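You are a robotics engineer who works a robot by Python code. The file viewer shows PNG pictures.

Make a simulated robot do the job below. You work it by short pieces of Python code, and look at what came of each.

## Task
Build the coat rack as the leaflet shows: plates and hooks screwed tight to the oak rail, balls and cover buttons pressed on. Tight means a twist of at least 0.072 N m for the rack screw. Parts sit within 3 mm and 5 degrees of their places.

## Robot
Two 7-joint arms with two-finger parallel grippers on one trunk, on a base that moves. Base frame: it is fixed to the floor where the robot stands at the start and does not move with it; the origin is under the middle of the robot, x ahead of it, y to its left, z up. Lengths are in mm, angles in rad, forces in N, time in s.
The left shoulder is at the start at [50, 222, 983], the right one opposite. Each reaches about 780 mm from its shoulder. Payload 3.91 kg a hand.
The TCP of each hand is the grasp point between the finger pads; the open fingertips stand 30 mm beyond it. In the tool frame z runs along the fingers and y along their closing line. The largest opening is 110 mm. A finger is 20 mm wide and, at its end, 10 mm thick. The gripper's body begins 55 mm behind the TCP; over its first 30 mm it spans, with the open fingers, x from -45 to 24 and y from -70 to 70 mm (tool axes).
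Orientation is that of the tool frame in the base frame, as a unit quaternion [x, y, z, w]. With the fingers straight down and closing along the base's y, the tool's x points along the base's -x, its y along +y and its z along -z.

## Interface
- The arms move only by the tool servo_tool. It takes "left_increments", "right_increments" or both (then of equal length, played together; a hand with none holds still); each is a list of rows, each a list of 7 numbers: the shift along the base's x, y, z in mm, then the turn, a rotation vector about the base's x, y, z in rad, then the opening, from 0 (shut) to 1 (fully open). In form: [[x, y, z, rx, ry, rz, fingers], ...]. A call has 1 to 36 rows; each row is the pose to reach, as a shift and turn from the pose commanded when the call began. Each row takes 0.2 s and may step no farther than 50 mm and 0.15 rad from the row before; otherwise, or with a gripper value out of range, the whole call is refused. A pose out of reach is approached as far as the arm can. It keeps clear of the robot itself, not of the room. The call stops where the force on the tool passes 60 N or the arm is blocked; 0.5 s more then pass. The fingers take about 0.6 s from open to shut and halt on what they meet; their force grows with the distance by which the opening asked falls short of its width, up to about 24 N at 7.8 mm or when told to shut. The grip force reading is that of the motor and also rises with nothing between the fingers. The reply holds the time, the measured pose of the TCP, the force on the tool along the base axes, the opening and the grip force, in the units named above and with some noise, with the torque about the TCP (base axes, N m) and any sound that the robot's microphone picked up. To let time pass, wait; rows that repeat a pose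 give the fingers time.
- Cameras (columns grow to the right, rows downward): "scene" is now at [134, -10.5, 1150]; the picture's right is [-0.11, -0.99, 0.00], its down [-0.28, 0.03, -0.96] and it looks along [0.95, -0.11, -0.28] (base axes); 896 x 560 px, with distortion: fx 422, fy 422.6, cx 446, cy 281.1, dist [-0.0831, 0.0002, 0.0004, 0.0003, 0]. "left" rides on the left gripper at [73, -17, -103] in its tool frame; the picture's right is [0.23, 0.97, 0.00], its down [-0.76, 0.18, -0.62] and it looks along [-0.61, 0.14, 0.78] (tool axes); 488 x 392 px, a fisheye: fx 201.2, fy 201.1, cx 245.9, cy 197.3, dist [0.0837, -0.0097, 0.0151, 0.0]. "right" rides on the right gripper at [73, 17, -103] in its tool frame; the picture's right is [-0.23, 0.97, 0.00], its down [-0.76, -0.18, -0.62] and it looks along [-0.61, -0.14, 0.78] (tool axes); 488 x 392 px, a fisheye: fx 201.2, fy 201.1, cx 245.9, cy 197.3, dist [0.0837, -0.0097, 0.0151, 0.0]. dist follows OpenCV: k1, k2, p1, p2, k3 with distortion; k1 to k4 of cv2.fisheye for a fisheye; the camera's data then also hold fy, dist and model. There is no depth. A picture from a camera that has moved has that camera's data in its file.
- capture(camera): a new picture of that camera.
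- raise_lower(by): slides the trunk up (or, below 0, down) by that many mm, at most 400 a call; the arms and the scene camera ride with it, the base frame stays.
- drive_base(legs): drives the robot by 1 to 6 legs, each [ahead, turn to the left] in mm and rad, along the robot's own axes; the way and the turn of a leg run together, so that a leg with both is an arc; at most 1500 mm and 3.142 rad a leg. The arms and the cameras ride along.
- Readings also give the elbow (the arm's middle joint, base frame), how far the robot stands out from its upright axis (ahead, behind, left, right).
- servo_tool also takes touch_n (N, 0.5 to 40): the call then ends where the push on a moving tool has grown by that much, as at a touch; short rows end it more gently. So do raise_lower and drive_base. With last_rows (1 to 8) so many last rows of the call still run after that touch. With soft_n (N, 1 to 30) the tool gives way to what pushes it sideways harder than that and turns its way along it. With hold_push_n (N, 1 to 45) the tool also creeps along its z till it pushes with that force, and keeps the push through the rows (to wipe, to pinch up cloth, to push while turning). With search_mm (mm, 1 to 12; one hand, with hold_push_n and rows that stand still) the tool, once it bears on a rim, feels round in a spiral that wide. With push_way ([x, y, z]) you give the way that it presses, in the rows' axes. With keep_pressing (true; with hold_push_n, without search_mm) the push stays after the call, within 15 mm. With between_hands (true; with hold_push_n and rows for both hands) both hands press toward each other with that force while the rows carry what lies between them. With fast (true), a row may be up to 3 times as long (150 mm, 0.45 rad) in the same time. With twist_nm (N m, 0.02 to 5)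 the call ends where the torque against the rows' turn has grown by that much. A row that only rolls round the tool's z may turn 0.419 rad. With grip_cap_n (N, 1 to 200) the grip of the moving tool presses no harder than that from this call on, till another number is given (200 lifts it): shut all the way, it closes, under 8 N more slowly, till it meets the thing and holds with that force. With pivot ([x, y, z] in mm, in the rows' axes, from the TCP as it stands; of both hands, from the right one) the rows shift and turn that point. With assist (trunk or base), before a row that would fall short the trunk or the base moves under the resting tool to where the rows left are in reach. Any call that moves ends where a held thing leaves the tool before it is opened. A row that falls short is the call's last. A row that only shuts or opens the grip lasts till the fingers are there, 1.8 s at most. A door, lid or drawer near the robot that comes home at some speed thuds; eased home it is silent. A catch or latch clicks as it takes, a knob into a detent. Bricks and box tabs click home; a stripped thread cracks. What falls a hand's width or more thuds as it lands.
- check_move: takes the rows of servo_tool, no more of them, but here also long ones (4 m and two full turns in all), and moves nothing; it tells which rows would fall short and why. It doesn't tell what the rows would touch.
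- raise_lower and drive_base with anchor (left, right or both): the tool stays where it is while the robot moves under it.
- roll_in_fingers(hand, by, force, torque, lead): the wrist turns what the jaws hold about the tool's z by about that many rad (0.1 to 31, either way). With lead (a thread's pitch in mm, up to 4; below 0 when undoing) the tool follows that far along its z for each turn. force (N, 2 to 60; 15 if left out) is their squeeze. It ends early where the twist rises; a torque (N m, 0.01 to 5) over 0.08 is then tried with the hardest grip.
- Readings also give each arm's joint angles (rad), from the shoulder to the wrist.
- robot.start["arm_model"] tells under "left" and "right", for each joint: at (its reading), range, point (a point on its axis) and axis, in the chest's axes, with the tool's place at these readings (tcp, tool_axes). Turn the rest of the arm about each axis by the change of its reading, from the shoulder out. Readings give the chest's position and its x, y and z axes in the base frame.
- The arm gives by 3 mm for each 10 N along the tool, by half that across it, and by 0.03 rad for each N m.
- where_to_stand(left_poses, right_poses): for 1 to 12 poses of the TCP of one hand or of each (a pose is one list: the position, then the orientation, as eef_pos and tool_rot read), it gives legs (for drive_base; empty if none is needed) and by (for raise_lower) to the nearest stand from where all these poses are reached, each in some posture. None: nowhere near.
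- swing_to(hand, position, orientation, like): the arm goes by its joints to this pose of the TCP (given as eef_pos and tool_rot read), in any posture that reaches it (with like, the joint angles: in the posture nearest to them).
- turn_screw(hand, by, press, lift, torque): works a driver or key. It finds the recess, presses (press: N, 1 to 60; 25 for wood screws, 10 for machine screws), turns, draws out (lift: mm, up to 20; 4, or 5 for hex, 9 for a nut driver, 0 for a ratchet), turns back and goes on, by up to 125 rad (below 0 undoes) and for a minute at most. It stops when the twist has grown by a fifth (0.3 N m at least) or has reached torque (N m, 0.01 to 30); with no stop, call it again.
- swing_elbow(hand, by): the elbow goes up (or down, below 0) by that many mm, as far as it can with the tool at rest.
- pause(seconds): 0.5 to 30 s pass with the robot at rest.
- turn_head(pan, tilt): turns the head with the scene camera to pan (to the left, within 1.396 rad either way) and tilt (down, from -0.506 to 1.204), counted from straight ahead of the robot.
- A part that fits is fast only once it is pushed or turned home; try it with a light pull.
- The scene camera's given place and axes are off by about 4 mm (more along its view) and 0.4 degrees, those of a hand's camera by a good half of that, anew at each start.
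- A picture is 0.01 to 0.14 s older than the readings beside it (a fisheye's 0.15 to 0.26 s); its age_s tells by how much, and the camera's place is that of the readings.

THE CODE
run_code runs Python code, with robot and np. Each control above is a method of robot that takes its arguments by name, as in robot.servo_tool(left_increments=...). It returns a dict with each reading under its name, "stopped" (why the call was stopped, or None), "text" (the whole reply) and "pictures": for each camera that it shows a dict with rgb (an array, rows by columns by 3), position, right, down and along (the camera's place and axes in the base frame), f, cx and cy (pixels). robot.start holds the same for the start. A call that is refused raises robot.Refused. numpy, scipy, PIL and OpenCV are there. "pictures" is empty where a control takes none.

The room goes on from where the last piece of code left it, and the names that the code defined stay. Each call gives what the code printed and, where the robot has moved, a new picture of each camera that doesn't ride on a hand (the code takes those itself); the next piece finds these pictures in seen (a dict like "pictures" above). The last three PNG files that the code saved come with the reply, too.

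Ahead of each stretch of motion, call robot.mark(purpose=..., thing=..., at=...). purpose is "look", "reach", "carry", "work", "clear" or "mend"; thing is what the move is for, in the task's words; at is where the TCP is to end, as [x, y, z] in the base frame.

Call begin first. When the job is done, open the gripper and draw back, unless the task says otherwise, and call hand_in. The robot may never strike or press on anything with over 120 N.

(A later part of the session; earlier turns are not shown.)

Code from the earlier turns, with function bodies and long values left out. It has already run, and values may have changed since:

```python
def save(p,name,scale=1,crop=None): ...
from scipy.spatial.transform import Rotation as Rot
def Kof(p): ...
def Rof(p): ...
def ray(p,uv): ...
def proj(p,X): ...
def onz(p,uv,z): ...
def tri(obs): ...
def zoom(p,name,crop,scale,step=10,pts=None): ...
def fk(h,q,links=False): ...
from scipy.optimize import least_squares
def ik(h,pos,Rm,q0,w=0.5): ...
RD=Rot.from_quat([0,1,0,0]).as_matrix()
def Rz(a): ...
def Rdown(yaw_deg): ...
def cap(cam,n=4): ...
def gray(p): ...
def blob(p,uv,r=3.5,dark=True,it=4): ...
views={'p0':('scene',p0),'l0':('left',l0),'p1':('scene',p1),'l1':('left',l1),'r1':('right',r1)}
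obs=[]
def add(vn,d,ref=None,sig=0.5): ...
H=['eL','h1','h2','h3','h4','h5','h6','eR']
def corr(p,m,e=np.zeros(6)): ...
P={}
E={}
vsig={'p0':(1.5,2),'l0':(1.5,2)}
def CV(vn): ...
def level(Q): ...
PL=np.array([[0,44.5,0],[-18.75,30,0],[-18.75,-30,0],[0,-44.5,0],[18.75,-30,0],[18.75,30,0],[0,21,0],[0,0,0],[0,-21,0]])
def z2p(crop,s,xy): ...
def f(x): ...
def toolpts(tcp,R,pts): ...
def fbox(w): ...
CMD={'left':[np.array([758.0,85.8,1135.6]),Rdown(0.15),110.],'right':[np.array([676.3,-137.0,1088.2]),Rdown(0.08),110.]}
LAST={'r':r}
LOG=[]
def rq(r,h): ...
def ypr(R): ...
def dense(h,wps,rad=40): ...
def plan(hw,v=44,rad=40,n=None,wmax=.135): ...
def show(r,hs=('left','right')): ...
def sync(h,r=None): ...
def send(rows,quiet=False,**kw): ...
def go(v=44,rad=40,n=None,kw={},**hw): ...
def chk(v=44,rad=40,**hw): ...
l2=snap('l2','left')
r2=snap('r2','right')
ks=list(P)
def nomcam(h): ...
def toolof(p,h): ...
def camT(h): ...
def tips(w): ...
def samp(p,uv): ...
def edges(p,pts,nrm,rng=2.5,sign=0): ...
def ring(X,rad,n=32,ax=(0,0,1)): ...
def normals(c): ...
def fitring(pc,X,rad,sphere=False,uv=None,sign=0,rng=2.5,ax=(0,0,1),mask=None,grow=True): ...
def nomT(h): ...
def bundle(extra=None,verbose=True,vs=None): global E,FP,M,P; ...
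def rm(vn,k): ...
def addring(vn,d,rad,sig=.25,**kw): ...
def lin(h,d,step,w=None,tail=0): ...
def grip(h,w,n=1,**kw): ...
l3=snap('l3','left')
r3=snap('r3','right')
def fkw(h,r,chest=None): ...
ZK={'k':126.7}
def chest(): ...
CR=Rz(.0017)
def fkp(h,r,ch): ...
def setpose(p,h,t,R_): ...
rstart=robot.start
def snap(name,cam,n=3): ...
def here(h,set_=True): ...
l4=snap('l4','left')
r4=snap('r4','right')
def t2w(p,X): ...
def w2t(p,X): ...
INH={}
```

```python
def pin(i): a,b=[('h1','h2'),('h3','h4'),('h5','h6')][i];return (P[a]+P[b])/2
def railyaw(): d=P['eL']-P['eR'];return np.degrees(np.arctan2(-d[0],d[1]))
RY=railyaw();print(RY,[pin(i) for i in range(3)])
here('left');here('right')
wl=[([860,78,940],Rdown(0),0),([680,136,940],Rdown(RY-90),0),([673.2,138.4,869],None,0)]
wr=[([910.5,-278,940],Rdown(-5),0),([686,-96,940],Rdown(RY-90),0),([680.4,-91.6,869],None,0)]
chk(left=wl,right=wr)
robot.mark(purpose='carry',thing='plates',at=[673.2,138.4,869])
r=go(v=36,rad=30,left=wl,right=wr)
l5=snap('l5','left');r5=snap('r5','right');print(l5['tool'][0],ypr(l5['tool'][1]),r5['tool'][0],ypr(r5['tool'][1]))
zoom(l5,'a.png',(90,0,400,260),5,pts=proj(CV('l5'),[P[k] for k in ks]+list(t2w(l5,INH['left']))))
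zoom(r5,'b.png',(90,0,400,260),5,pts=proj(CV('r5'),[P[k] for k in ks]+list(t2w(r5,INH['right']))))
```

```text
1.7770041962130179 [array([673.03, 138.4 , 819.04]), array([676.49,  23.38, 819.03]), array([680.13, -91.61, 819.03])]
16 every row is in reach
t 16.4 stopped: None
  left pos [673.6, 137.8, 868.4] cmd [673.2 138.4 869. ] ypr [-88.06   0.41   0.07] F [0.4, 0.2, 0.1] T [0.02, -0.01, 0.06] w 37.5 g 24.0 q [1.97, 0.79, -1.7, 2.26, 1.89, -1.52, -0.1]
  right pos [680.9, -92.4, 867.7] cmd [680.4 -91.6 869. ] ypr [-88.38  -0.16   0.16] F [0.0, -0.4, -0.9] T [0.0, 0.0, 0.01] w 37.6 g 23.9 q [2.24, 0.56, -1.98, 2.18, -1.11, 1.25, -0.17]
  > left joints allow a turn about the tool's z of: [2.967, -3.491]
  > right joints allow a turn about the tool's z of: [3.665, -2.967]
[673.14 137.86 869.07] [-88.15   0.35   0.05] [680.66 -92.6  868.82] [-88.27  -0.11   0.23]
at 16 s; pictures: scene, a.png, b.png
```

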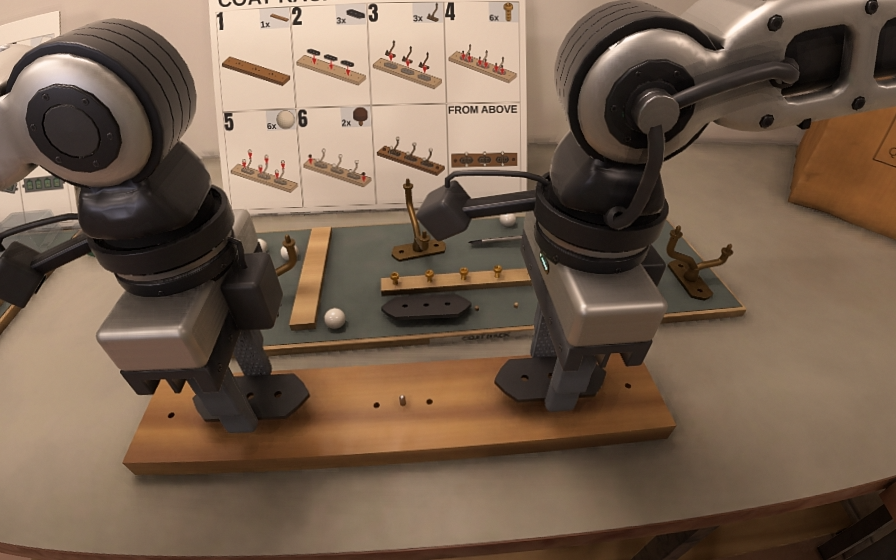

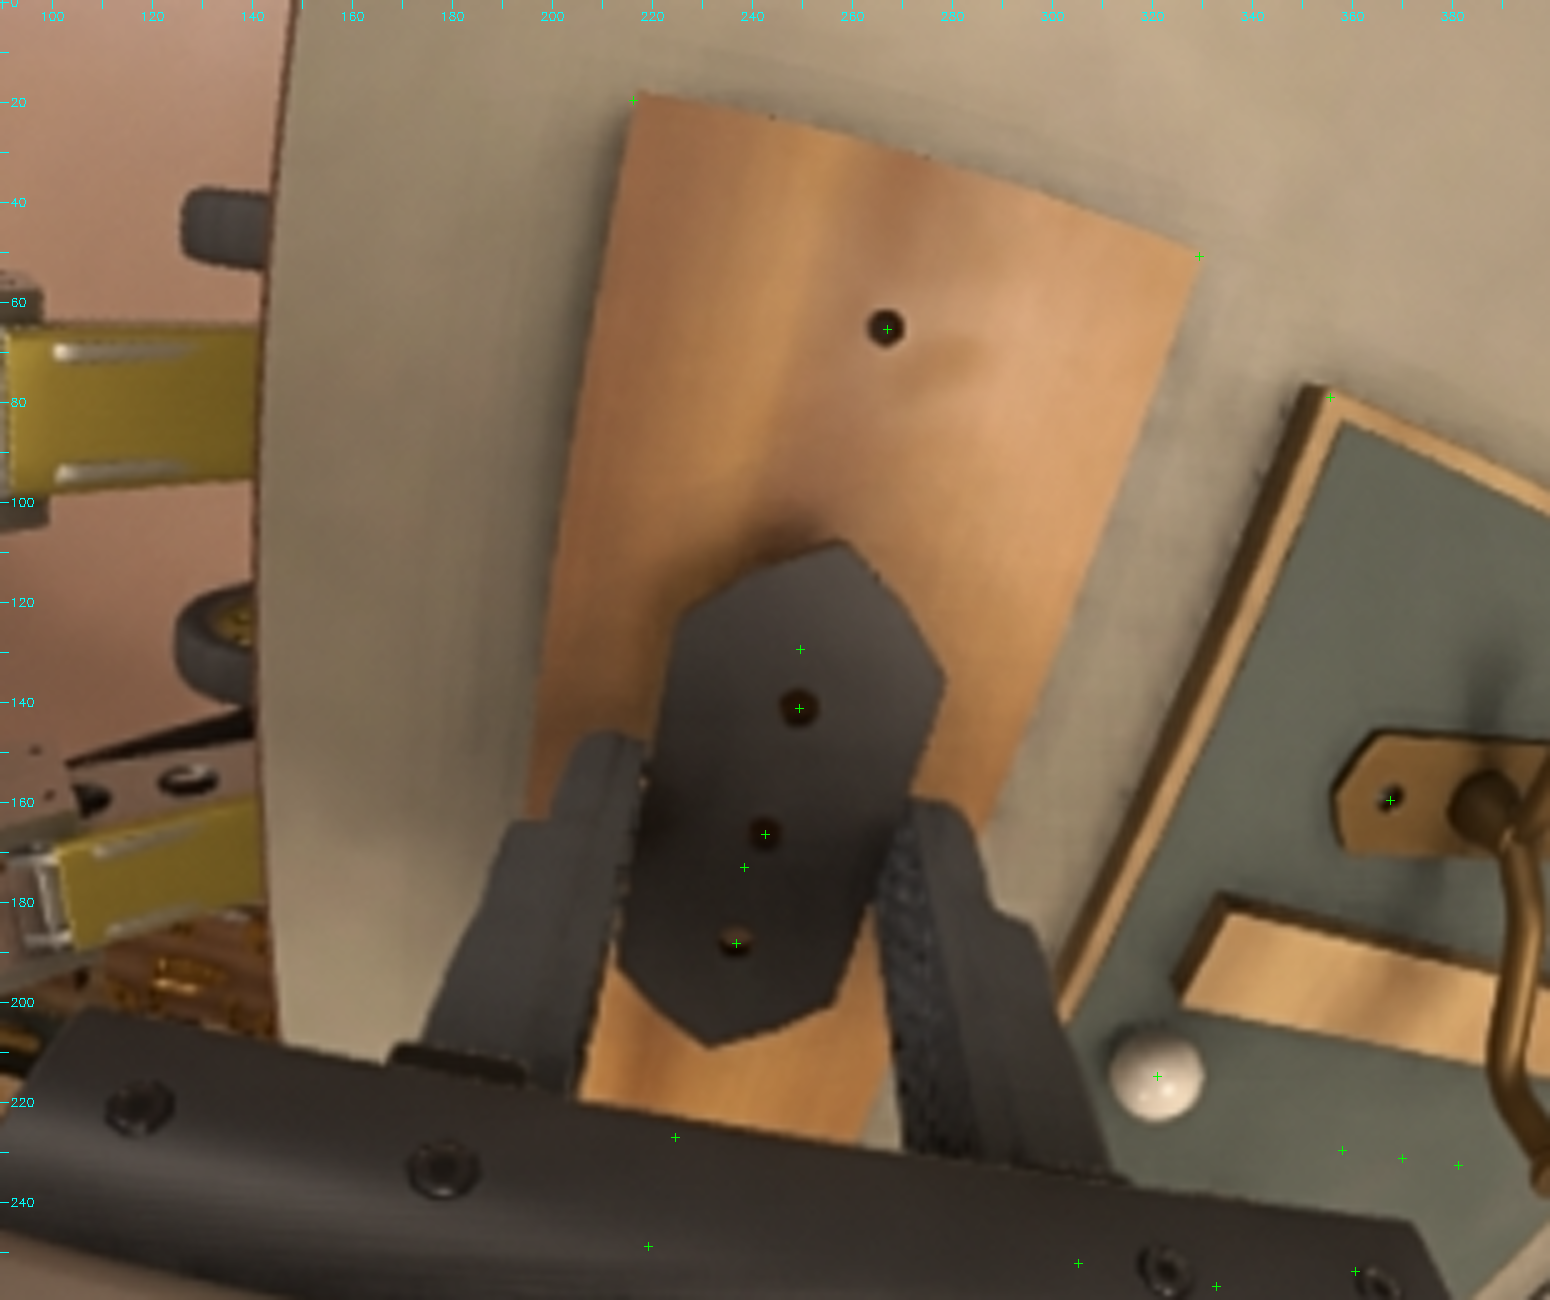

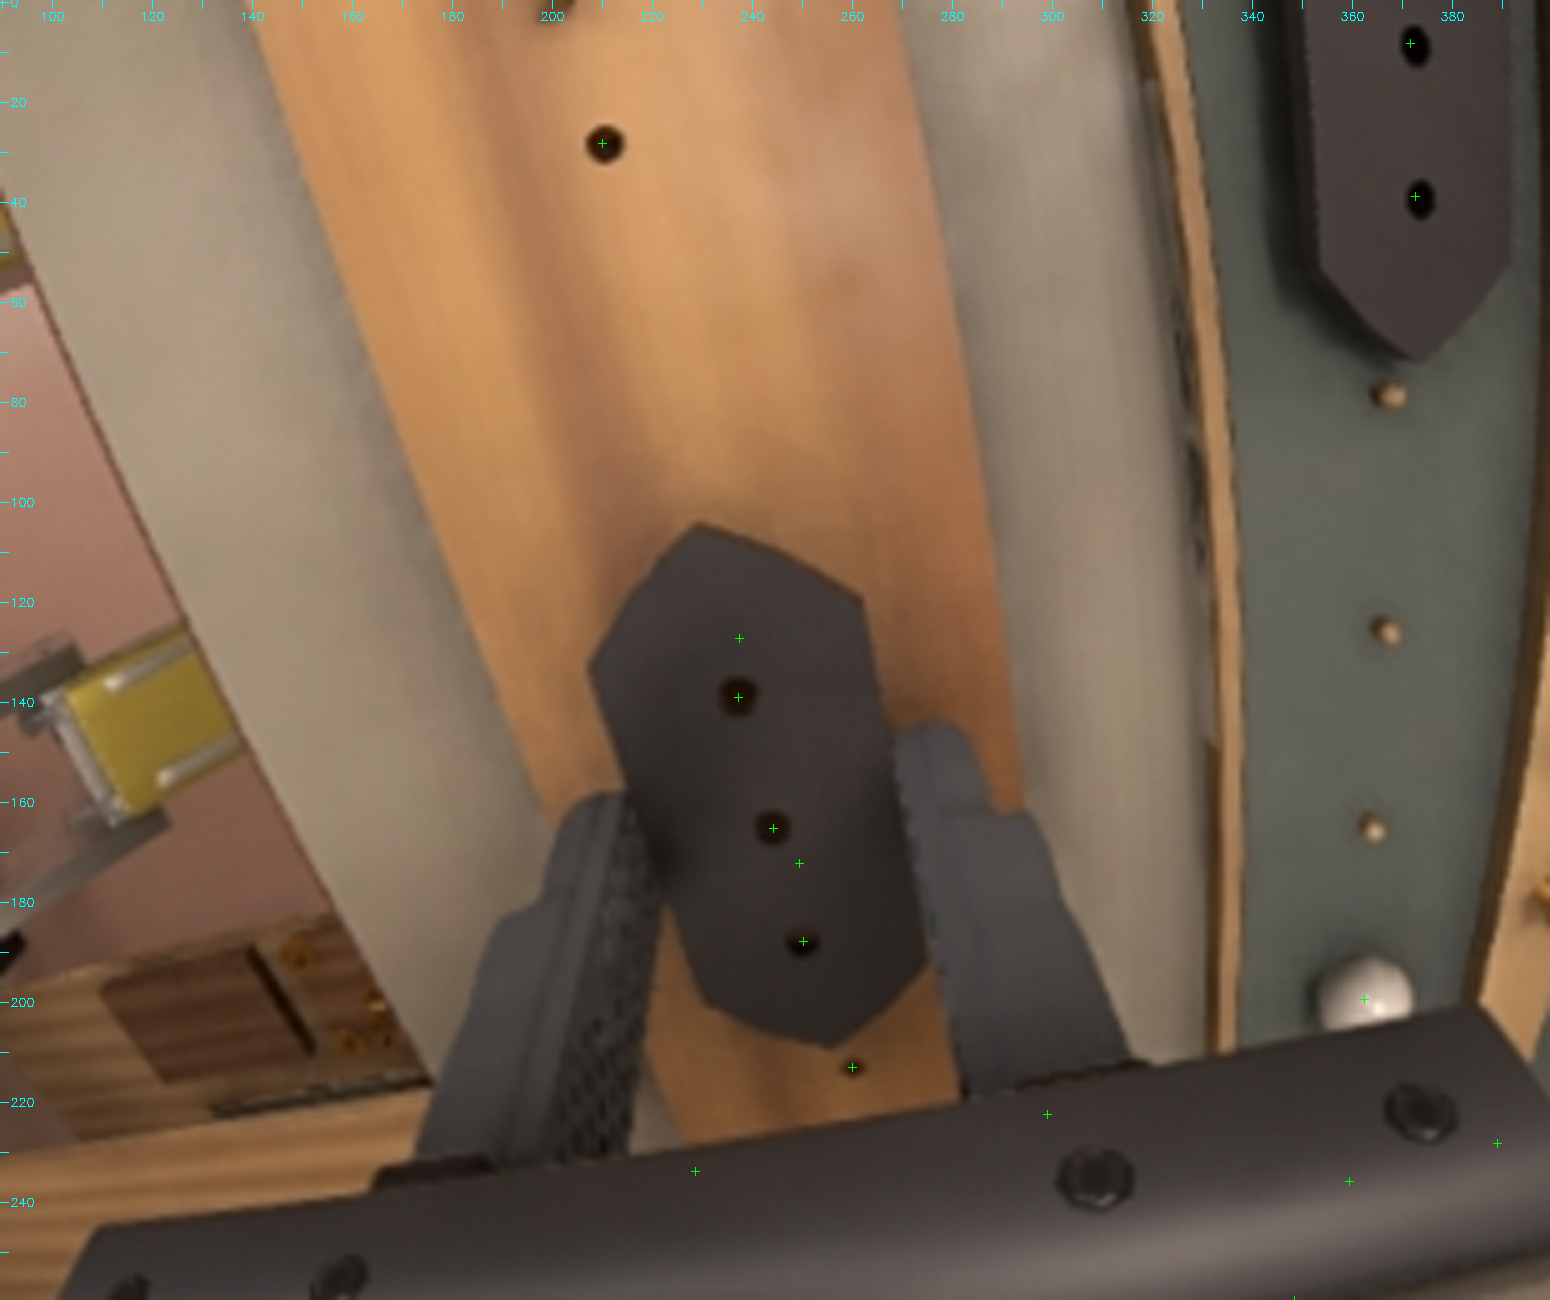

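```python
addring('l5',{'eL':None},2.7,sign=1,sig=.15);addring('l5',{'HL1':None},2.8,sign=1);addring('l5',{'b3':None},9.6,sphere=True,sign=-1)
addring('r5',{'h4':None,'eR':None},2.7,sign=1,sig=.15);addring('r5',{'B2':None,'B3':None},2.8,sign=1,ax=(.22,0,1))
def level(Q):
    z=np.array([Q[k][2] for k in H+['rc1','rc2','rc3','rc4']]);z2=np.array([Q[k][2] for k in['A1','A2','A3','C1','C2','C3']])
    X=np.array([Q[k] for k in H]);s=np.array([186,136,94,21,-21,-94,-136,-186.]);s[0]=np.linalg.norm(X[0]-X[-1])/2;s[-1]=-s[0]
    d=(X[0]-X[-1]);d/=np.linalg.norm(d);e=X-X.mean(0)-s[:,None]*d
    return np.r_[(z-z.mean())/.1,(z2-z2.mean())/.1,e[:,:2].ravel()/.1]
bundle(level);print(E['l5'],E['r5']);RY=railyaw();print(RY,[pin(i) for i in range(3)],np.linalg.norm(P['eL']-P['eR']))
def toolv(vn):
    t,R_=views[vn][1]['tool'];e=E.get(vn,np.zeros(6));pc=views[vn][1]['position'];dR=Rot.from_rotvec(e[3:]/1000).as_matrix()
    return pc+e[:3]+dR@(t-pc),dR@R_
def inhand(h,uv,z):
    return onz(camT(h),uv,z)
for h,n,i in(('left','l5',0),('right','r5',2)):
    ct=camT(h);ct['rgb']=views[n][1]['rgb'];ct.pop('_f',None)
    uv=[fitring(ct,X,2.8,sign=1)[0] for X in INH[h]];X=onz(ct,uv,INH[h][1,2]);INH[h]=X
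    t,R_=toolv(n);W=X@R_.T+t;d=W[0]-W[2]
    print(h,X.round(2).tolist(),'off',W.mean(0)-pin(i),'yaw',np.degrees(np.arctan2(-d[0],d[1])))
```

```text
l5 eL [266.8  65.1] d [-0.2 -0.3] grow -0.22 rms 0.04
l5 HL1 [367.8 159.3] d [ 0.2 -0.3] grow -0.24 rms 0.16
l5 b3 [320.9 214.5] d [-0.1 -0.2] grow 0.09 rms 0.12
r5 h4 [210.5  28.4] d [0.6 0.1] grow -0.44 rms 0.06
r5 eR [260.1 213.2] d [0.1 0.3] grow -0.42 rms 0.06
r5 B2 [372.6   8.8] d [1.1 0.6] grow -0.13 rms 0.03
r5 B3 [373.7  39.5] d [1.1 0.7] grow -0.13 rms 0.04
rms 0.47 FP [ 0.85 -0.19 -0.06 -0.15 -0.51]
scene [-2.61  0.63 -1.02  3.36  3.73  2.56]
left [ 1.68  0.07 -1.3  -3.79  4.05 -3.42]
right [ 0.32  0.22  2.82 -3.9   3.08  2.27]
[ 0.12 -0.18 -0.02 -0.45 -0.17  0.03] [-0.15  0.21 -0.21  0.18  0.7   0.78]
1.7674818435992665 [array([672.96, 138.29, 819.19]), array([676.47,  23.33, 819.16]), array([680.05, -91.62, 819.18])] 371.9525053488213
left [[20.81, -0.24, 27.12], [-0.12, -0.35, 27.12], [-22.41, 0.05, 27.12]] off [-0.   -1.22 22.78] yaw 2.224415039282169
right [[21.08, -0.32, 27.51], [0.02, -0.57, 27.51], [-21.18, -0.73, 27.51]] off [-0.06 -0.7  21.92] yaw 1.218753500994544
at 16 s; pictures: none, as the robot has not moved
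```

```python
def descend(h,dxy,dz,step=2,dR=None,first=4,w=None,**kw):
    w=(CMD[h][2] if w is None else w)/110;rv=np.zeros(3) if dR is None else Rot.from_matrix(dR).as_rotvec()
    if np.isscalar(step):
        n=max(1,int(np.ceil((dz-first)/step)));zs=[first]+list(np.linspace(first,dz,n+1)[1:])
    else: zs=step
    return send({h:np.array([np.r_[dxy[0],dxy[1],-z,rv,w] for z in zs])},**kw)
def fixR(vn,Rwant): return Rwant@toolv(vn)[1].T
def tgt(vn,Rwant,inh,X):
    t,R_=toolv(vn);return np.array(X)-Rwant@np.array(inh)-t
robot.mark(purpose='carry',thing='plate',at=[673,138.3,850.3])
Rw=Rdown(RY-90-.15);d=tgt('l5',Rw,[-.12,-.3,27.1],pin(0)+[0,0,4]);print(d)
r=descend('left',d,0,step=[3,5.5,7,8.5,10,12,14,15.5,16.7,17.7,18.5,19.3,20.1,20.9],dR=fixR('l5',Rw),touch_n=4)
print(here('left',0)[0])
l6=snap('l6','left')
zoom(l6,'a.png',(150,40,340,240),6,pts=proj(CV('l6'),[P[k] for k in ks]))
```

```text
[ -0.03   0.78 -18.79]
t 19.8 stopped: stopped in row 14 (left hand): the force on the tool changed by as much as was asked; the commanded pose now lies on the row's line, as far along as the tool got
  left pos [674.1, 138.0, 850.0] cmd [674.1 138.  850. ] ypr [-88.62  -0.08   0.08] F [0.6, 0.3, 0.5] T [-0.05, 0.02, 0.0] w 37.5 g 24.3 q [1.93, 0.8, -1.72, 2.29, 1.83, -1.49, -0.09]
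  > left joints allow a turn about the tool's z of: [2.967, -3.142]
  > stopped in row 14 (left hand): the force on the tool changed by as much as was asked; the commanded pose now lies on the row's line, as far along as the tool got
[673.77 138.65 850.58]
at 20 s; pictures: scene, a.png
```

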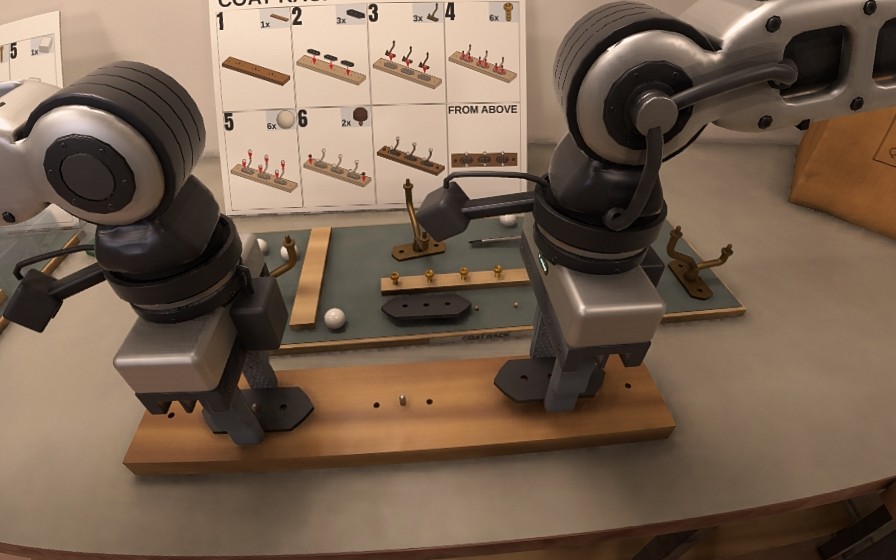

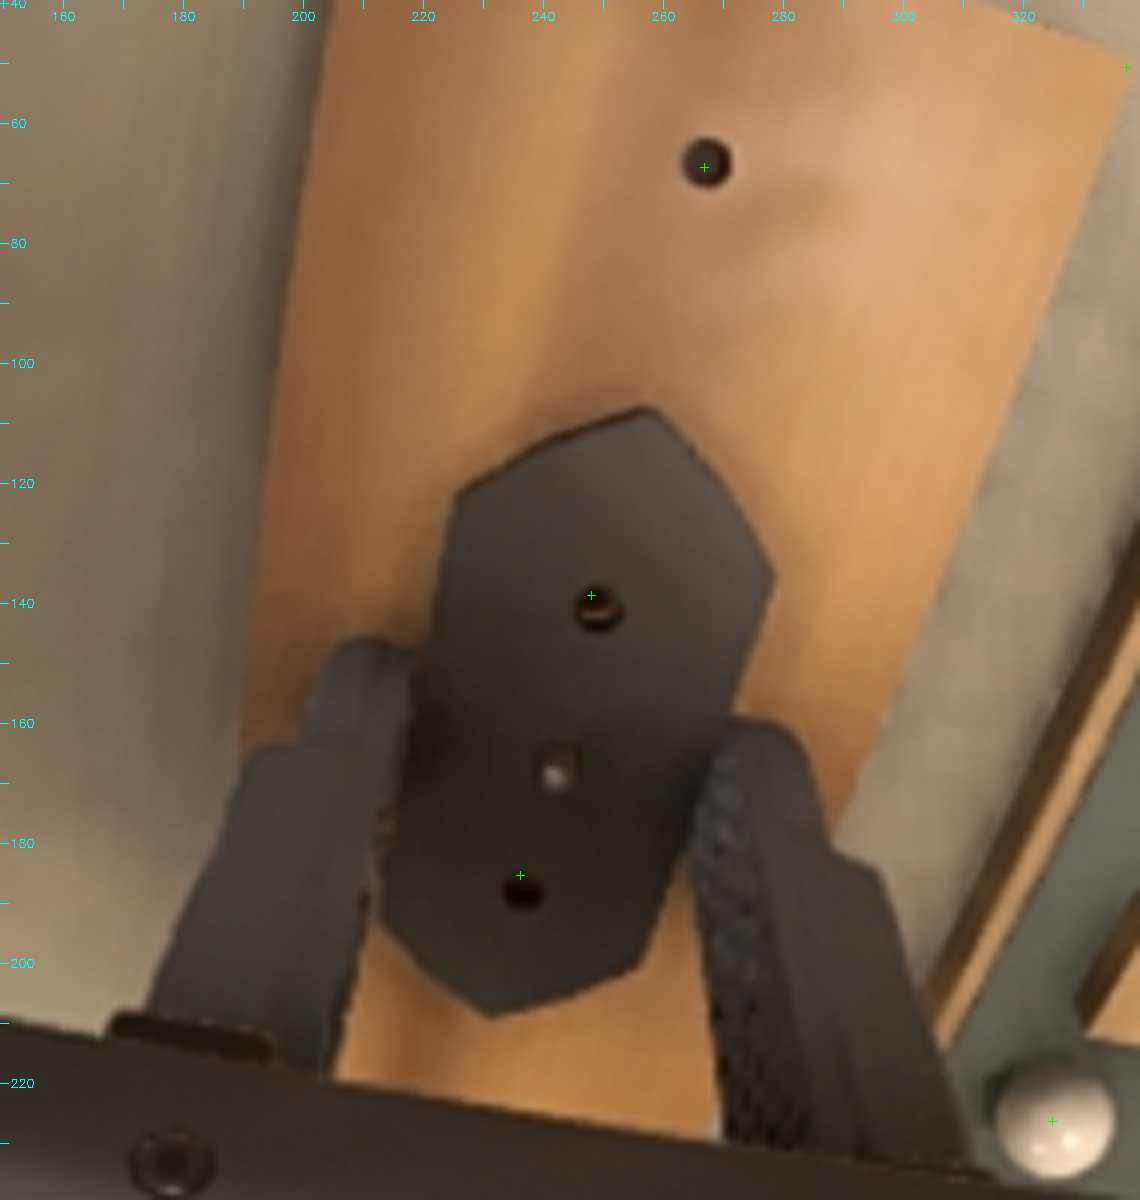

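```python
robot.mark(purpose='carry',thing='plate',at=[680,-91.6,850.7])
Rw=Rdown(RY-90+.5);d=tgt('r5',Rw,[0.02,-.5,27.5],pin(2)+[0,0,4]);print(d)
r=descend('right',d,0,step=[3,5.5,7,8.5,10,12,14,15.5,16.5,17.3,18.1,18.9,19.7,20.5],dR=fixR('r5',Rw),touch_n=4)
print(here('right',0)[0])
r6=snap('r6','right')
zoom(r6,'a.png',(150,10,340,240),5,pts=proj(CV('r6'),[P[k] for k in ks]))
```

```text
[  0.05   0.78 -17.93]
t 23.2 stopped: stopped in row 14 (right hand): the force on the tool changed by as much as was asked; the commanded pose now lies on the row's line, as far along as the tool got
  right pos [681.2, -91.0, 850.1] cmd [681.2 -91.  850.1] ypr [-87.57  -0.16   0.  ] F [0.0, -0.3, 0.3] T [-0.03, 0.03, 0.0] w 37.6 g 24.1 q [2.2, 0.55, -2.0, 2.2, -1.16, 1.22, -0.15]
  > right joints allow a turn about the tool's z of: [3.665, -2.967]
  > stopped in row 14 (right hand): the force on the tool changed by as much as was asked; the commanded pose now lies on the row's line, as far along as the tool got
[680.17 -91.29 850.04]
at 23 s; pictures: scene, a.png
```

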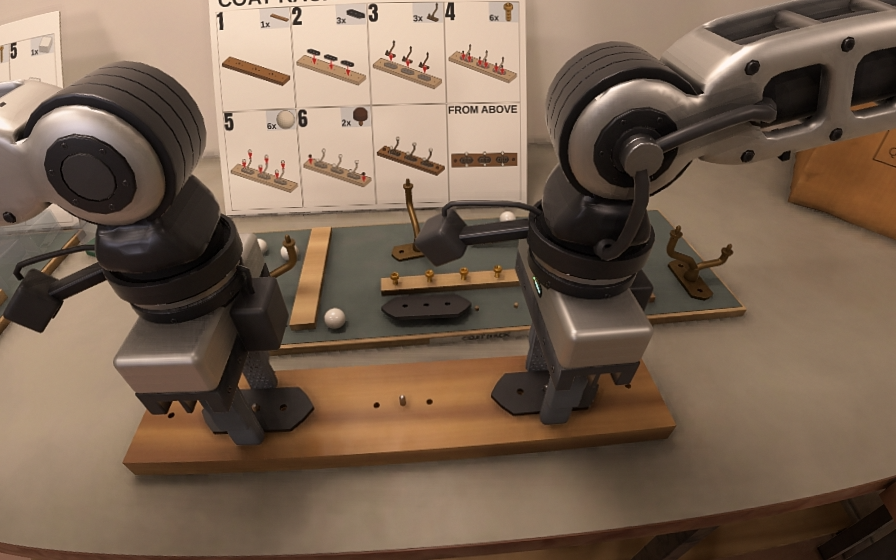

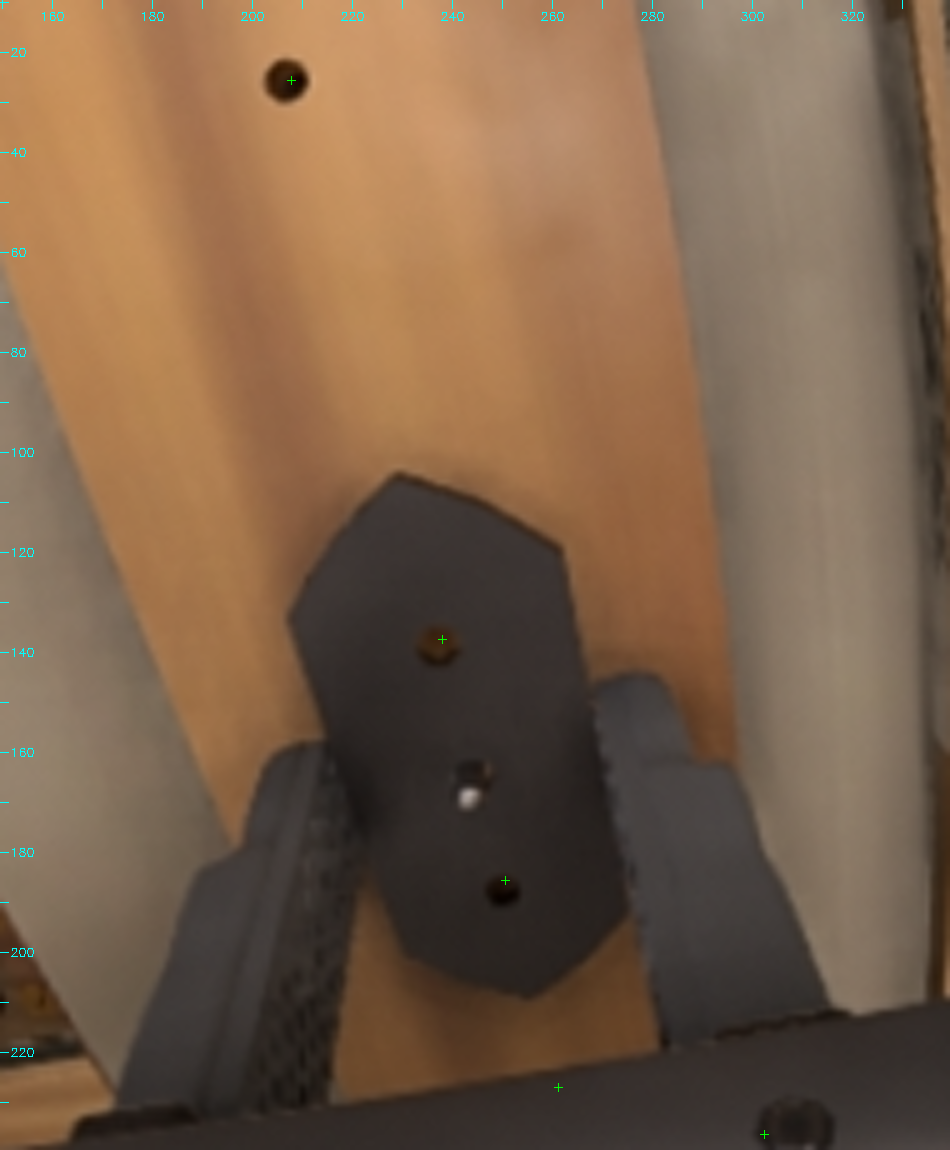

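```python
def Ry(d): return Rot.from_rotvec([0,np.radians(d),0]).as_matrix()
here('left');here('right')
robot.mark(purpose='clear',thing='plates',at=[673.8,138.6,900])
r=send({h:np.array([[0,0,0,0,0,0,46/110]]) for h in('left','right')},quiet=True)
RB=Rz(np.radians(.35))@Ry(14)@RD
TB=np.array([787.2,3.1,819.7])-RB@[0,-.2,27]
print(TB)
wl=[([674,138,915],Rdown(-85),50),(TB-RB[:,2]*70,RB,100),(TB-RB[:,2]*22,RB,100)]
wr=[([681,-92,935],Rdown(-87.6),46),([816,-286,940],Rdown(-87.7),32),([818.6,-288.4,885],None,32)]
chk(left=wl,right=wr)
robot.mark(purpose='reach',thing='plate',at=list(TB.round(1)))
r=go(v=38,rad=30,left=wl,right=wr)
l7=snap('l7','left');r7=snap('r7','right');p7=snap('p7','scene');print(l7['tool'][0],ypr(l7['tool'][1]),r7['tool'][0],ypr(r7['tool'][1]))
zoom(l7,'a.png',(100,40,400,240),5,pts=proj(CV('l7'),[P[k] for k in ks]))
zoom(r7,'b.png',(100,40,400,240),5,pts=proj(CV('r7'),[P[k] for k in ks]))
```

```text
[793.73   3.34 845.9 ]
15 every row is in reach
t 27.4 stopped: None
  left pos [800.1, 5.0, 865.7] cmd [799.1   3.4 867.2] ypr [ 0.34 14.01  0.07] F [-0.2, 0.4, -0.3] T [0.0, -0.02, -0.03] w 100.3 g 0.0 q [1.94, 0.14, -1.89, 1.31, 2.21, -1.55, 1.06]
  right pos [820.0, -287.8, 884.4] cmd [ 818.6 -288.4  885. ] ypr [-87.57  -0.24   0.09] F [0.2, -0.5, 0.6] T [0.0, -0.02, 0.03] w 32.1 g 0.1 q [2.15, 0.93, -2.06, 1.68, -1.24, 1.52, -0.95]
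  > left joints allow a turn about the tool's z of: [4.189, -2.269]
  > right joints allow a turn about the tool's z of: [4.014, -2.094]
[799.56   3.45 867.19] [ 0.33 13.99 -0.09] [ 819.09 -287.84  884.91] [-87.49  -0.32   0.01]
at 27 s; pictures: scene, a.png, b.png
```

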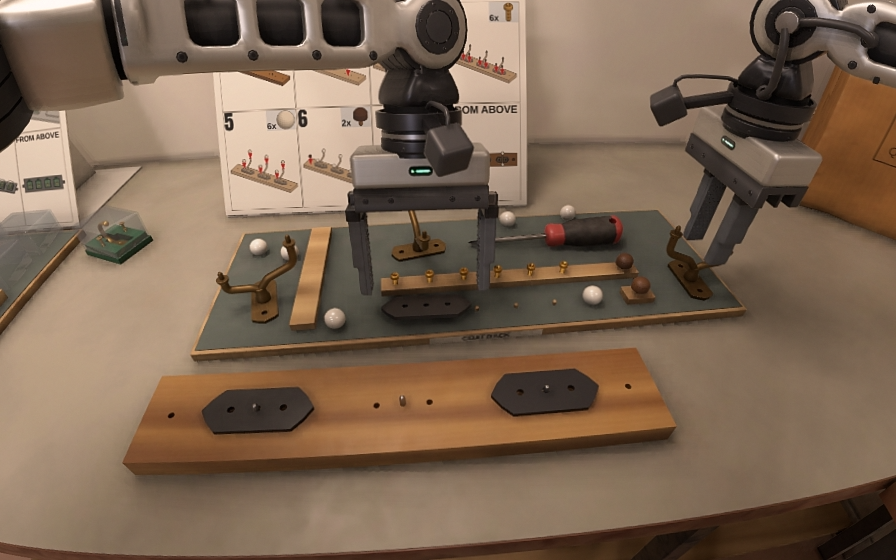

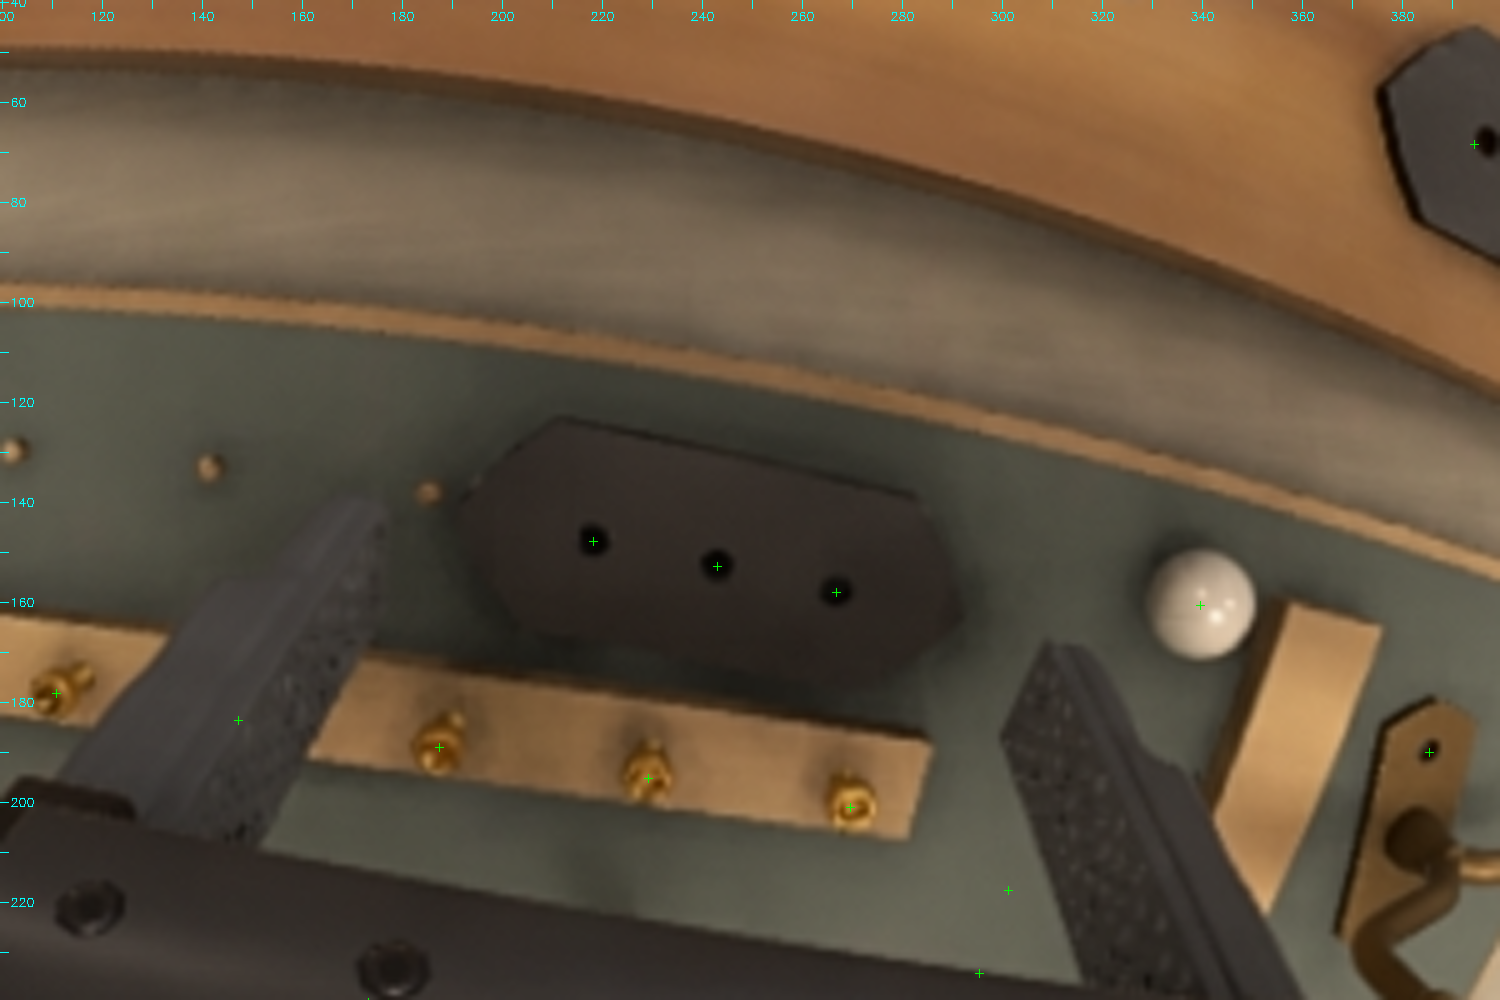

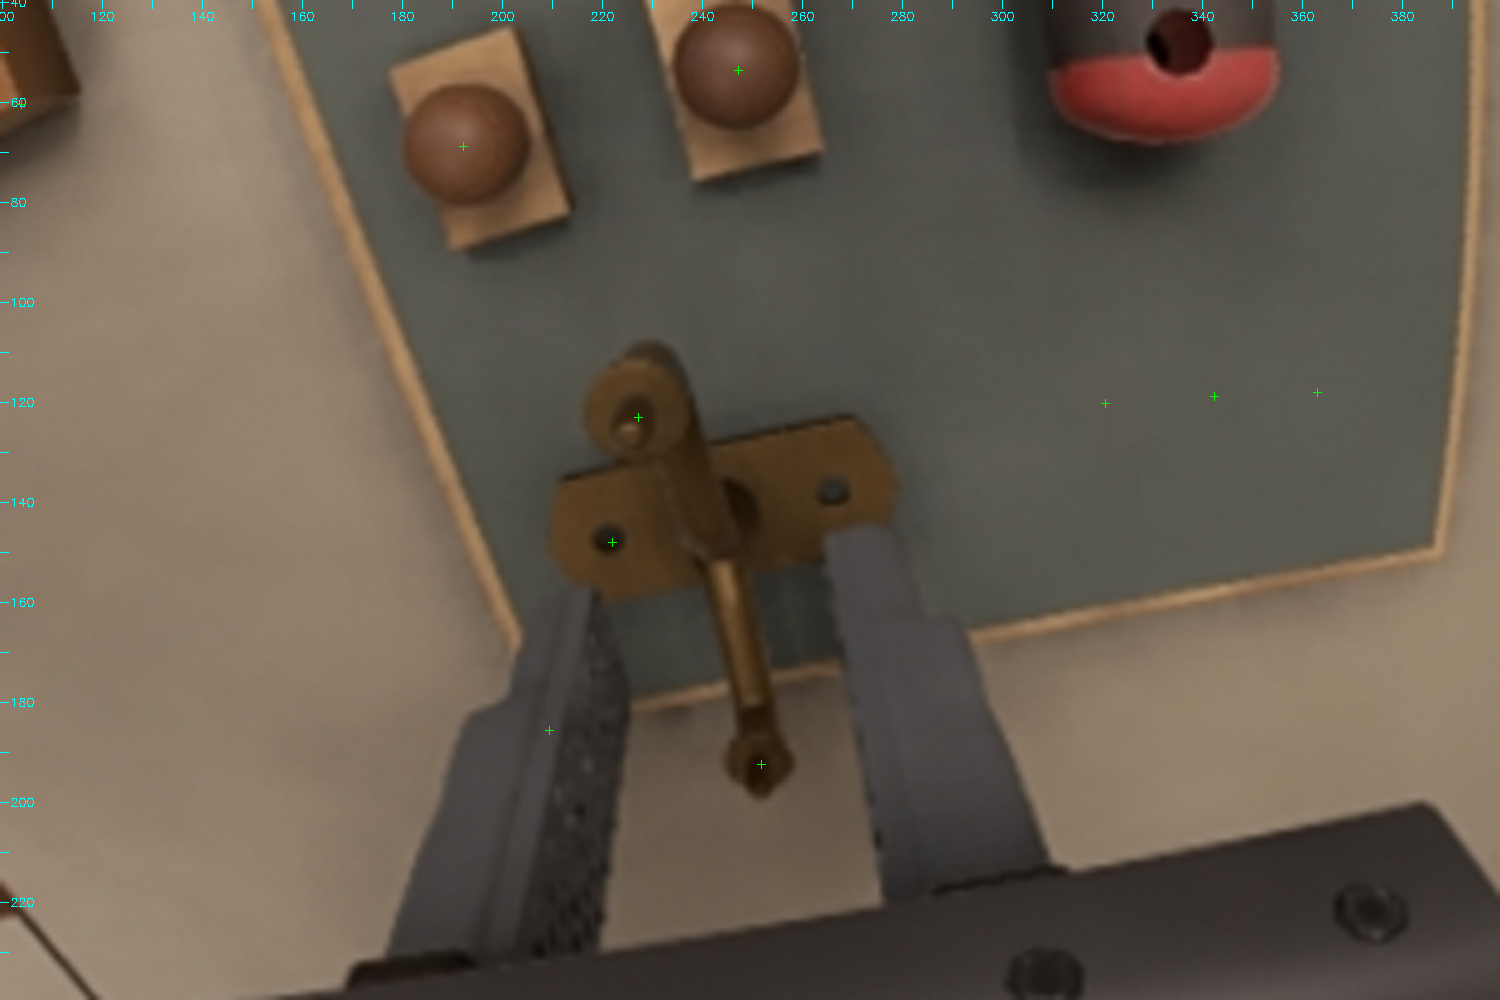

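```python
addring('l7',{k:None for k in['B1','B2','B3']},2.8,sign=1,ax=(.24,0,1));addring('l7',{'b3':None},9.6,sphere=True,sign=-1);addring('l7',{'HL1':None},2.8,sign=1)
addring('l7',{k:None for k in['s1','s2','s3']},4.2,sign=-1,sig=.5,sphere=True)
addring('r7',{'HR1':None,'HR2':None},2.8,sign=1);addring('r7',{'t1':None,'t2':None},9.3,sphere=True,sign=1,sig=.4)
addring('r7',{'HRt':None,'HRs':None},5.5,sign=0,sig=.4)
for k in['eL','h3','h4','eR']: obs.append(('p7',k,blob(p7,proj(CV('p7'),P[k]),5),.2))
bundle(level);print(E['l7'],E['r7'],E['p7'])
def segs(poly,closed=True,step=3,skip=2):
    pts=[];tg=[];n=len(poly)
    for i in range(n if closed else n-1):
        a,b=np.array(poly[i],float),np.array(poly[(i+1)%n],float);L=np.linalg.norm(b-a)
        for s in np.arange(skip,L-skip+.01,step): pts.append(a+(b-a)*s/L);tg.append((b-a)/L)
    return np.array(pts),np.array(tg)
def circ(c,rad,n=16):
    t=np.arange(n)*2*np.pi/n;return np.c_[c[0]+rad*np.cos(t),c[1]+rad*np.sin(t),np.full(n,c[2])],np.c_[-np.sin(t),np.cos(t),0*t]
def cat(*a): return np.vstack([x[0] for x in a]),np.vstack([x[1] for x in a])
def fitmodel(pcs,model,t0,R0,free=(0,1,2,3,4,5),rngs=(2.5,1.8,1.25,1.25),vis=None,prior=None,shape=None,ns=0):
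    x=np.zeros(6+ns);free=list(free)+list(range(6,6+ns))
    def W(x):
        Q,T=model if shape is None else shape(x[6:]);R_=Rot.from_rotvec(x[3:6]/100).as_matrix()@R0;return Q@R_.T+t0+x[:3],T@R_.T,R_
    for rg in rngs:
        X,T,_=W(x);D=[]
        for i,pc in enumerate(pcs):
            c=proj(pc,X);tg=proj(pc,X+.2*T)-c;tg/=np.linalg.norm(tg,axis=1)[:,None];n=np.c_[tg[:,1],-tg[:,0]]
            ok=(c[:,0]>4)&(c[:,1]>4)&(c[:,0]<pc['rgb'].shape[1]-4)&(c[:,1]<pc['rgb'].shape[0]-4)
            if vis: ok&=vis(i,pc,X)
            off,wt=edges(pc,c[ok],n[ok],rg);D.append((pc,ok,c[ok]+n[ok]*off[:,None],n[ok],np.minimum(wt/np.median(wt),1)))
        def f(y):
            z=x.copy();z[free]=y;X=W(z)[0]
            return np.concatenate([((proj(pc,X[ok])-e)*n).sum(1)*w/.25 for pc,ok,e,n,w in D]+[z/(np.array(prior) if prior is not None else 50)])
        s=least_squares(f,x[free],loss='cauchy');x[free]=s.x
    return t0+x[:3],W(x)[2],x,np.median(np.abs(s.fun))*.25,W(x)[0]
def plshape(s):
    w,l,m,hr=18.85+s[0],44.5+s[1],30+s[2],2.7+s[3]
    Q,T=segs(PL[:6]);Q=Q.copy()
    Q[:,1]=np.sign(Q[:,1])*np.where(np.abs(Q[:,1])<=30,np.abs(Q[:,1])*m/30,m+(np.abs(Q[:,1])-30)*(l-m)/14.5);Q[:,0]*=w/18.75
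    return cat((Q,T),*[circ((0,y,0),hr) for y in(-21,0,21)])
t,R_,x,e,X=fitmodel([CV('l2'),CV('l7'),CV('p1'),CV('r5')],None,P['B2'],Ry(14),shape=plshape,ns=4)
print(t,Rot.from_matrix(R_).as_euler('zyx',degrees=True),x,e);BP=(t,R_)
save(np.vstack([zoom(l7,None,(180,110,310,190),9,pts=proj(CV('l7'),X)),zoom(l2,None,(110,0,240,80),9,pts=proj(CV('l2'),X))]),'a.png')
for k in['HR1','HR2','HRt','HRs','t1','t2','s1','s2','s3']: print(k,P[k])
```

```text
l7 B1 [266.7 157.8] d [-0.2 -0.1] grow -0.06 rms 0.04
l7 B2 [242.9 152.5] d [-0.1 -0.4] grow -0.13 rms 0.06
l7 B3 [218.2 147.7] d [-0.1 -0.1] grow -0.21 rms 0.12
l7 b3 [339.8 160.4] d [ 0.1 -0.2] grow 0.11 rms 0.09
l7 HL1 [385.5 189.7] d [ 0.1 -0.3] grow -0.21 rms 0.07
l7 s1 [270.4 201.5] d [0.7 0.5] grow -0.42 rms 0.11
l7 s2 [229.1 195.6] d [-0.   0.5] grow -0.38 rms 0.18
l7 s3 [188.  190.3] d [0.6 1.3] grow -0.55 rms 0.19
r7 HR1 [221.2 147.4] d [-0.7 -0.6] grow 0.06 rms 0.09
r7 HR2 [266.2 138. ] d [-0.5 -0.6] grow 0.13 rms 0.14
r7 t1 [192.9  68.5] d [ 0.8 -0.2] grow -0.23 rms 0.13
r7 t2 [246.7  52.9] d [-0.5 -0.7] grow -0.52 rms 0.10
r7 HRt [227.6 122.5] d [ 0.4 -0.5] grow 1.50 rms 0.24
r7 HRs [251.4 191.9] d [-0.4 -0.4] grow 0.50 rms 0.18
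rms 0.47 FP [ 0.82 -0.2  -0.1  -0.11 -0.33]
scene [-2.51  0.65 -0.86  3.67  3.23  2.33]
left [ 1.66  0.1  -1.2  -3.71  4.29 -3.14]
right [ 0.5   0.18  2.84 -4.12  3.15  2.17]
[ 0.06  0.02 -0.1   0.27 -0.04 -0.8 ] [ 0.08 -0.2   0.02 -0.51 -0.27  0.32] [ 0.14  0.01 -0.   -0.16 -0.28  0.4 ]
[787.35   3.04 819.62] [ 0.4  12.78 -0.64] [ 0.05 -0.05 -0.07 -0.96 -2.12  0.69  0.17  1.31  0.95  0.06] 0.08429748254804835
HR1 [ 797.71 -289.05  815.53]
HR2 [ 839.48 -287.54  815.58]
HRt [ 817.2  -248.97  876.15]
HRs [ 819.47 -318.59  850.52]
t1 [ 795.18 -216.78  828.34]
t2 [ 834.94 -214.5   828.61]
s1 [821.51  34.77 830.42]
s2 [823.37  -1.1  830.19]
s3 [825.25 -36.63 830.17]
at 27 s; pictures: a.png
```

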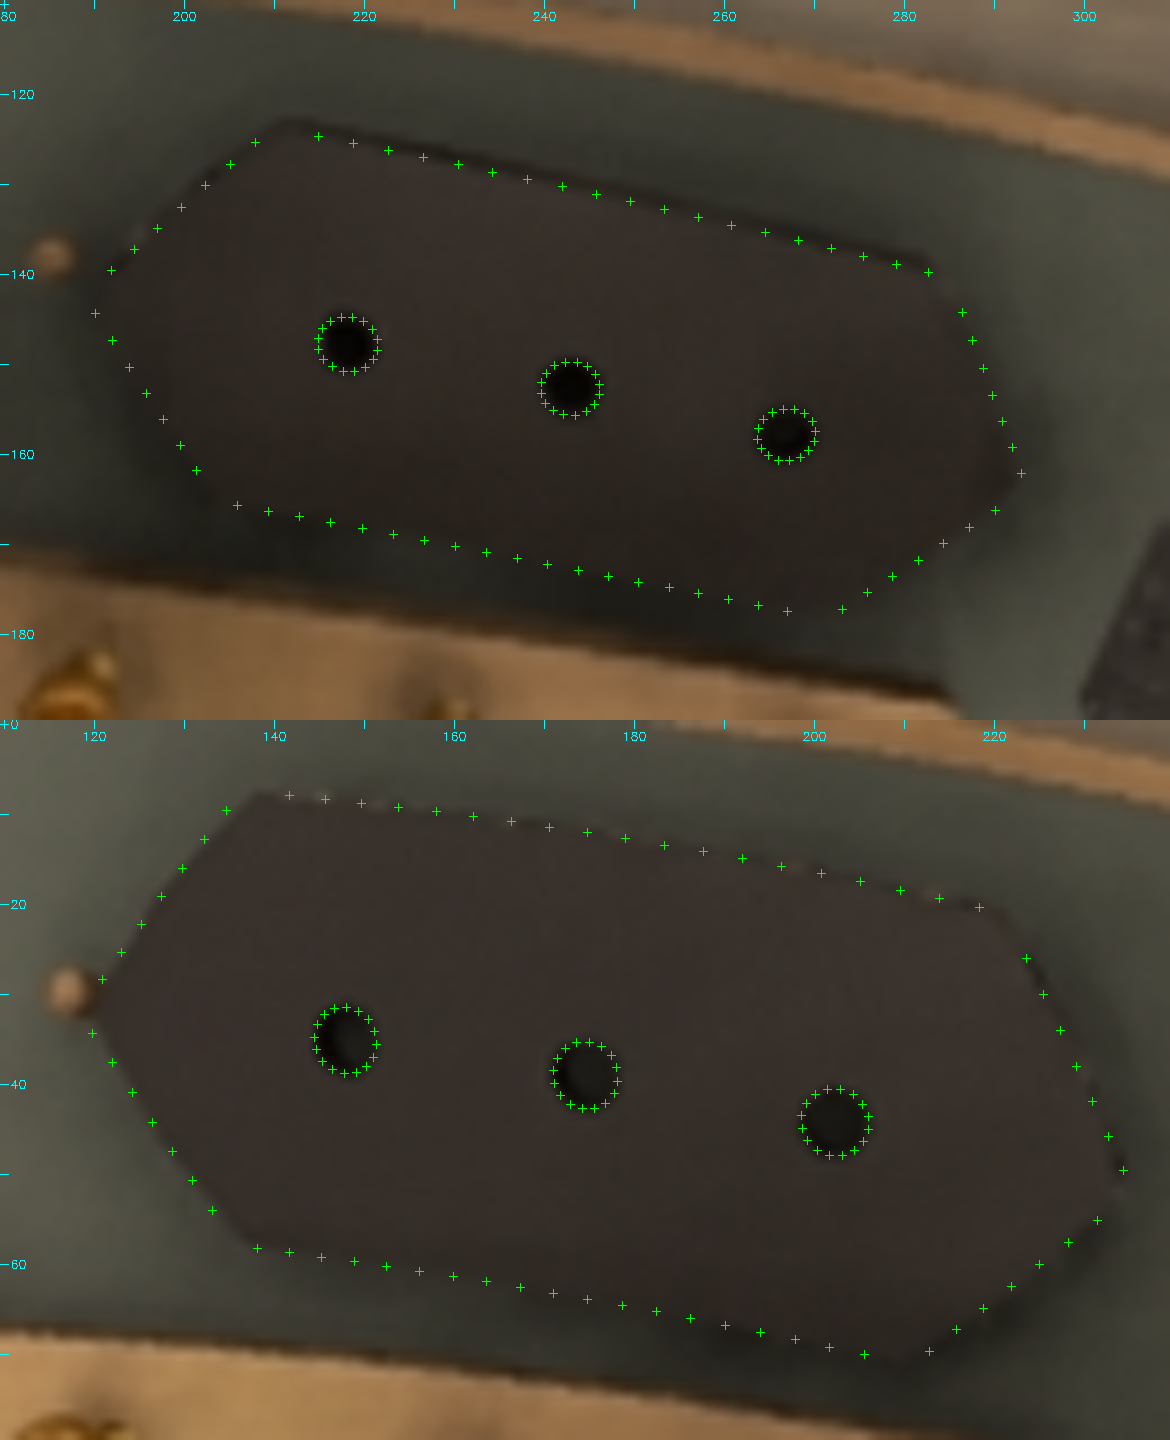

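```python
def syncv(vn): h=views[vn][0];CMD[h][0],CMD[h][1]=toolv(vn)
syncv('l7');syncv('r7')
RB=BP[1]@RD;TB=BP[0]-RB@[0,-.15,26.7]
cR=(P['HR1']+P['HR2'])/2;d=P['HR2']-P['HR1'];yR=np.degrees(np.arctan2(d[1],d[0]));print(cR,yR)
Rh=Rdown(yR-90);Th=np.r_[cR[:2],853.5]-Rh@[0,-.35,0]
robot.mark(purpose='reach',thing='plate',at=list(TB.round(1)))
r=go(v=12,left=[(TB-RB[:,2]*10,RB,98),(TB,RB,98)],right=[(Th+[0,0,15],Rh,28),(Th,Rh,26)])
print(here('left',0)[0]-TB,here('right',0)[0]-Th)
r=send({h:np.array([[0,0,0,0,0,0,0.]]) for h in('left','right')})
l8=snap('l8','left');r8=snap('r8','right')
zoom(l8,'a.png',(150,110,340,220),8,pts=proj(CV('l8'),[P[k] for k in ks]))
zoom(r8,'b.png',(170,100,320,240),8,pts=proj(CV('r8'),[P[k] for k in ks]))
```

```text
[ 818.6  -288.29  815.55] 2.0681448578912587
t 28.7 stopped: None
  left pos [792.6, 3.5, 845.3] cmd [793.3   3.5 845.7] ypr [ 0.31 12.97 -0.73] F [0.1, 0.1, 0.8] T [-0.02, -0.03, -0.03] w 98.0 g 0.0 q [1.92, 0.17, -1.9, 1.38, 2.17, -1.48, 1.09]
  right pos [819.7, -288.2, 853.6] cmd [ 818.9 -288.3  853.5] ypr [-88.14   0.24   0.08] F [-0.1, -0.8, 0.2] T [0.01, -0.01, 0.01] w 26.7 g 0.1 q [2.09, 0.94, -2.08, 1.7, -1.28, 1.47, -0.93]
  > left joints allow a turn about the tool's z of: [4.189, -2.269]
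  > right joints allow a turn about the tool's z of: [4.014, -2.094]
[-0.41 -0.17  0.82] [-0.21  0.24 -0.18]
t 29.7 stopped: None
  left pos [792.6, 3.6, 845.2] cmd [793.3   3.5 845.7] ypr [ 0.31 13.08 -0.73] F [-0.7, -0.4, 1.0] T [-0.03, 0.0, 0.01] w 88.9 g 23.9 q [1.92, 0.17, -1.9, 1.38, 2.17, -1.48, 1.09]
  right pos [819.7, -288.2, 853.5] cmd [ 818.9 -288.3  853.5] ypr [-88.14   0.24   0.08] F [0.6, -0.2, 1.1] T [0.01, 0.01, 0.02] w 12.3 g 23.9 q [2.09, 0.94, -2.08, 1.7, -1.28, 1.47, -0.93]
  > left joints allow a turn about the tool's z of: [4.189, -2.269]
  > right joints allow a turn about the tool's z of: [4.014, -2.094]
at 30 s; pictures: scene, a.png, b.png
```

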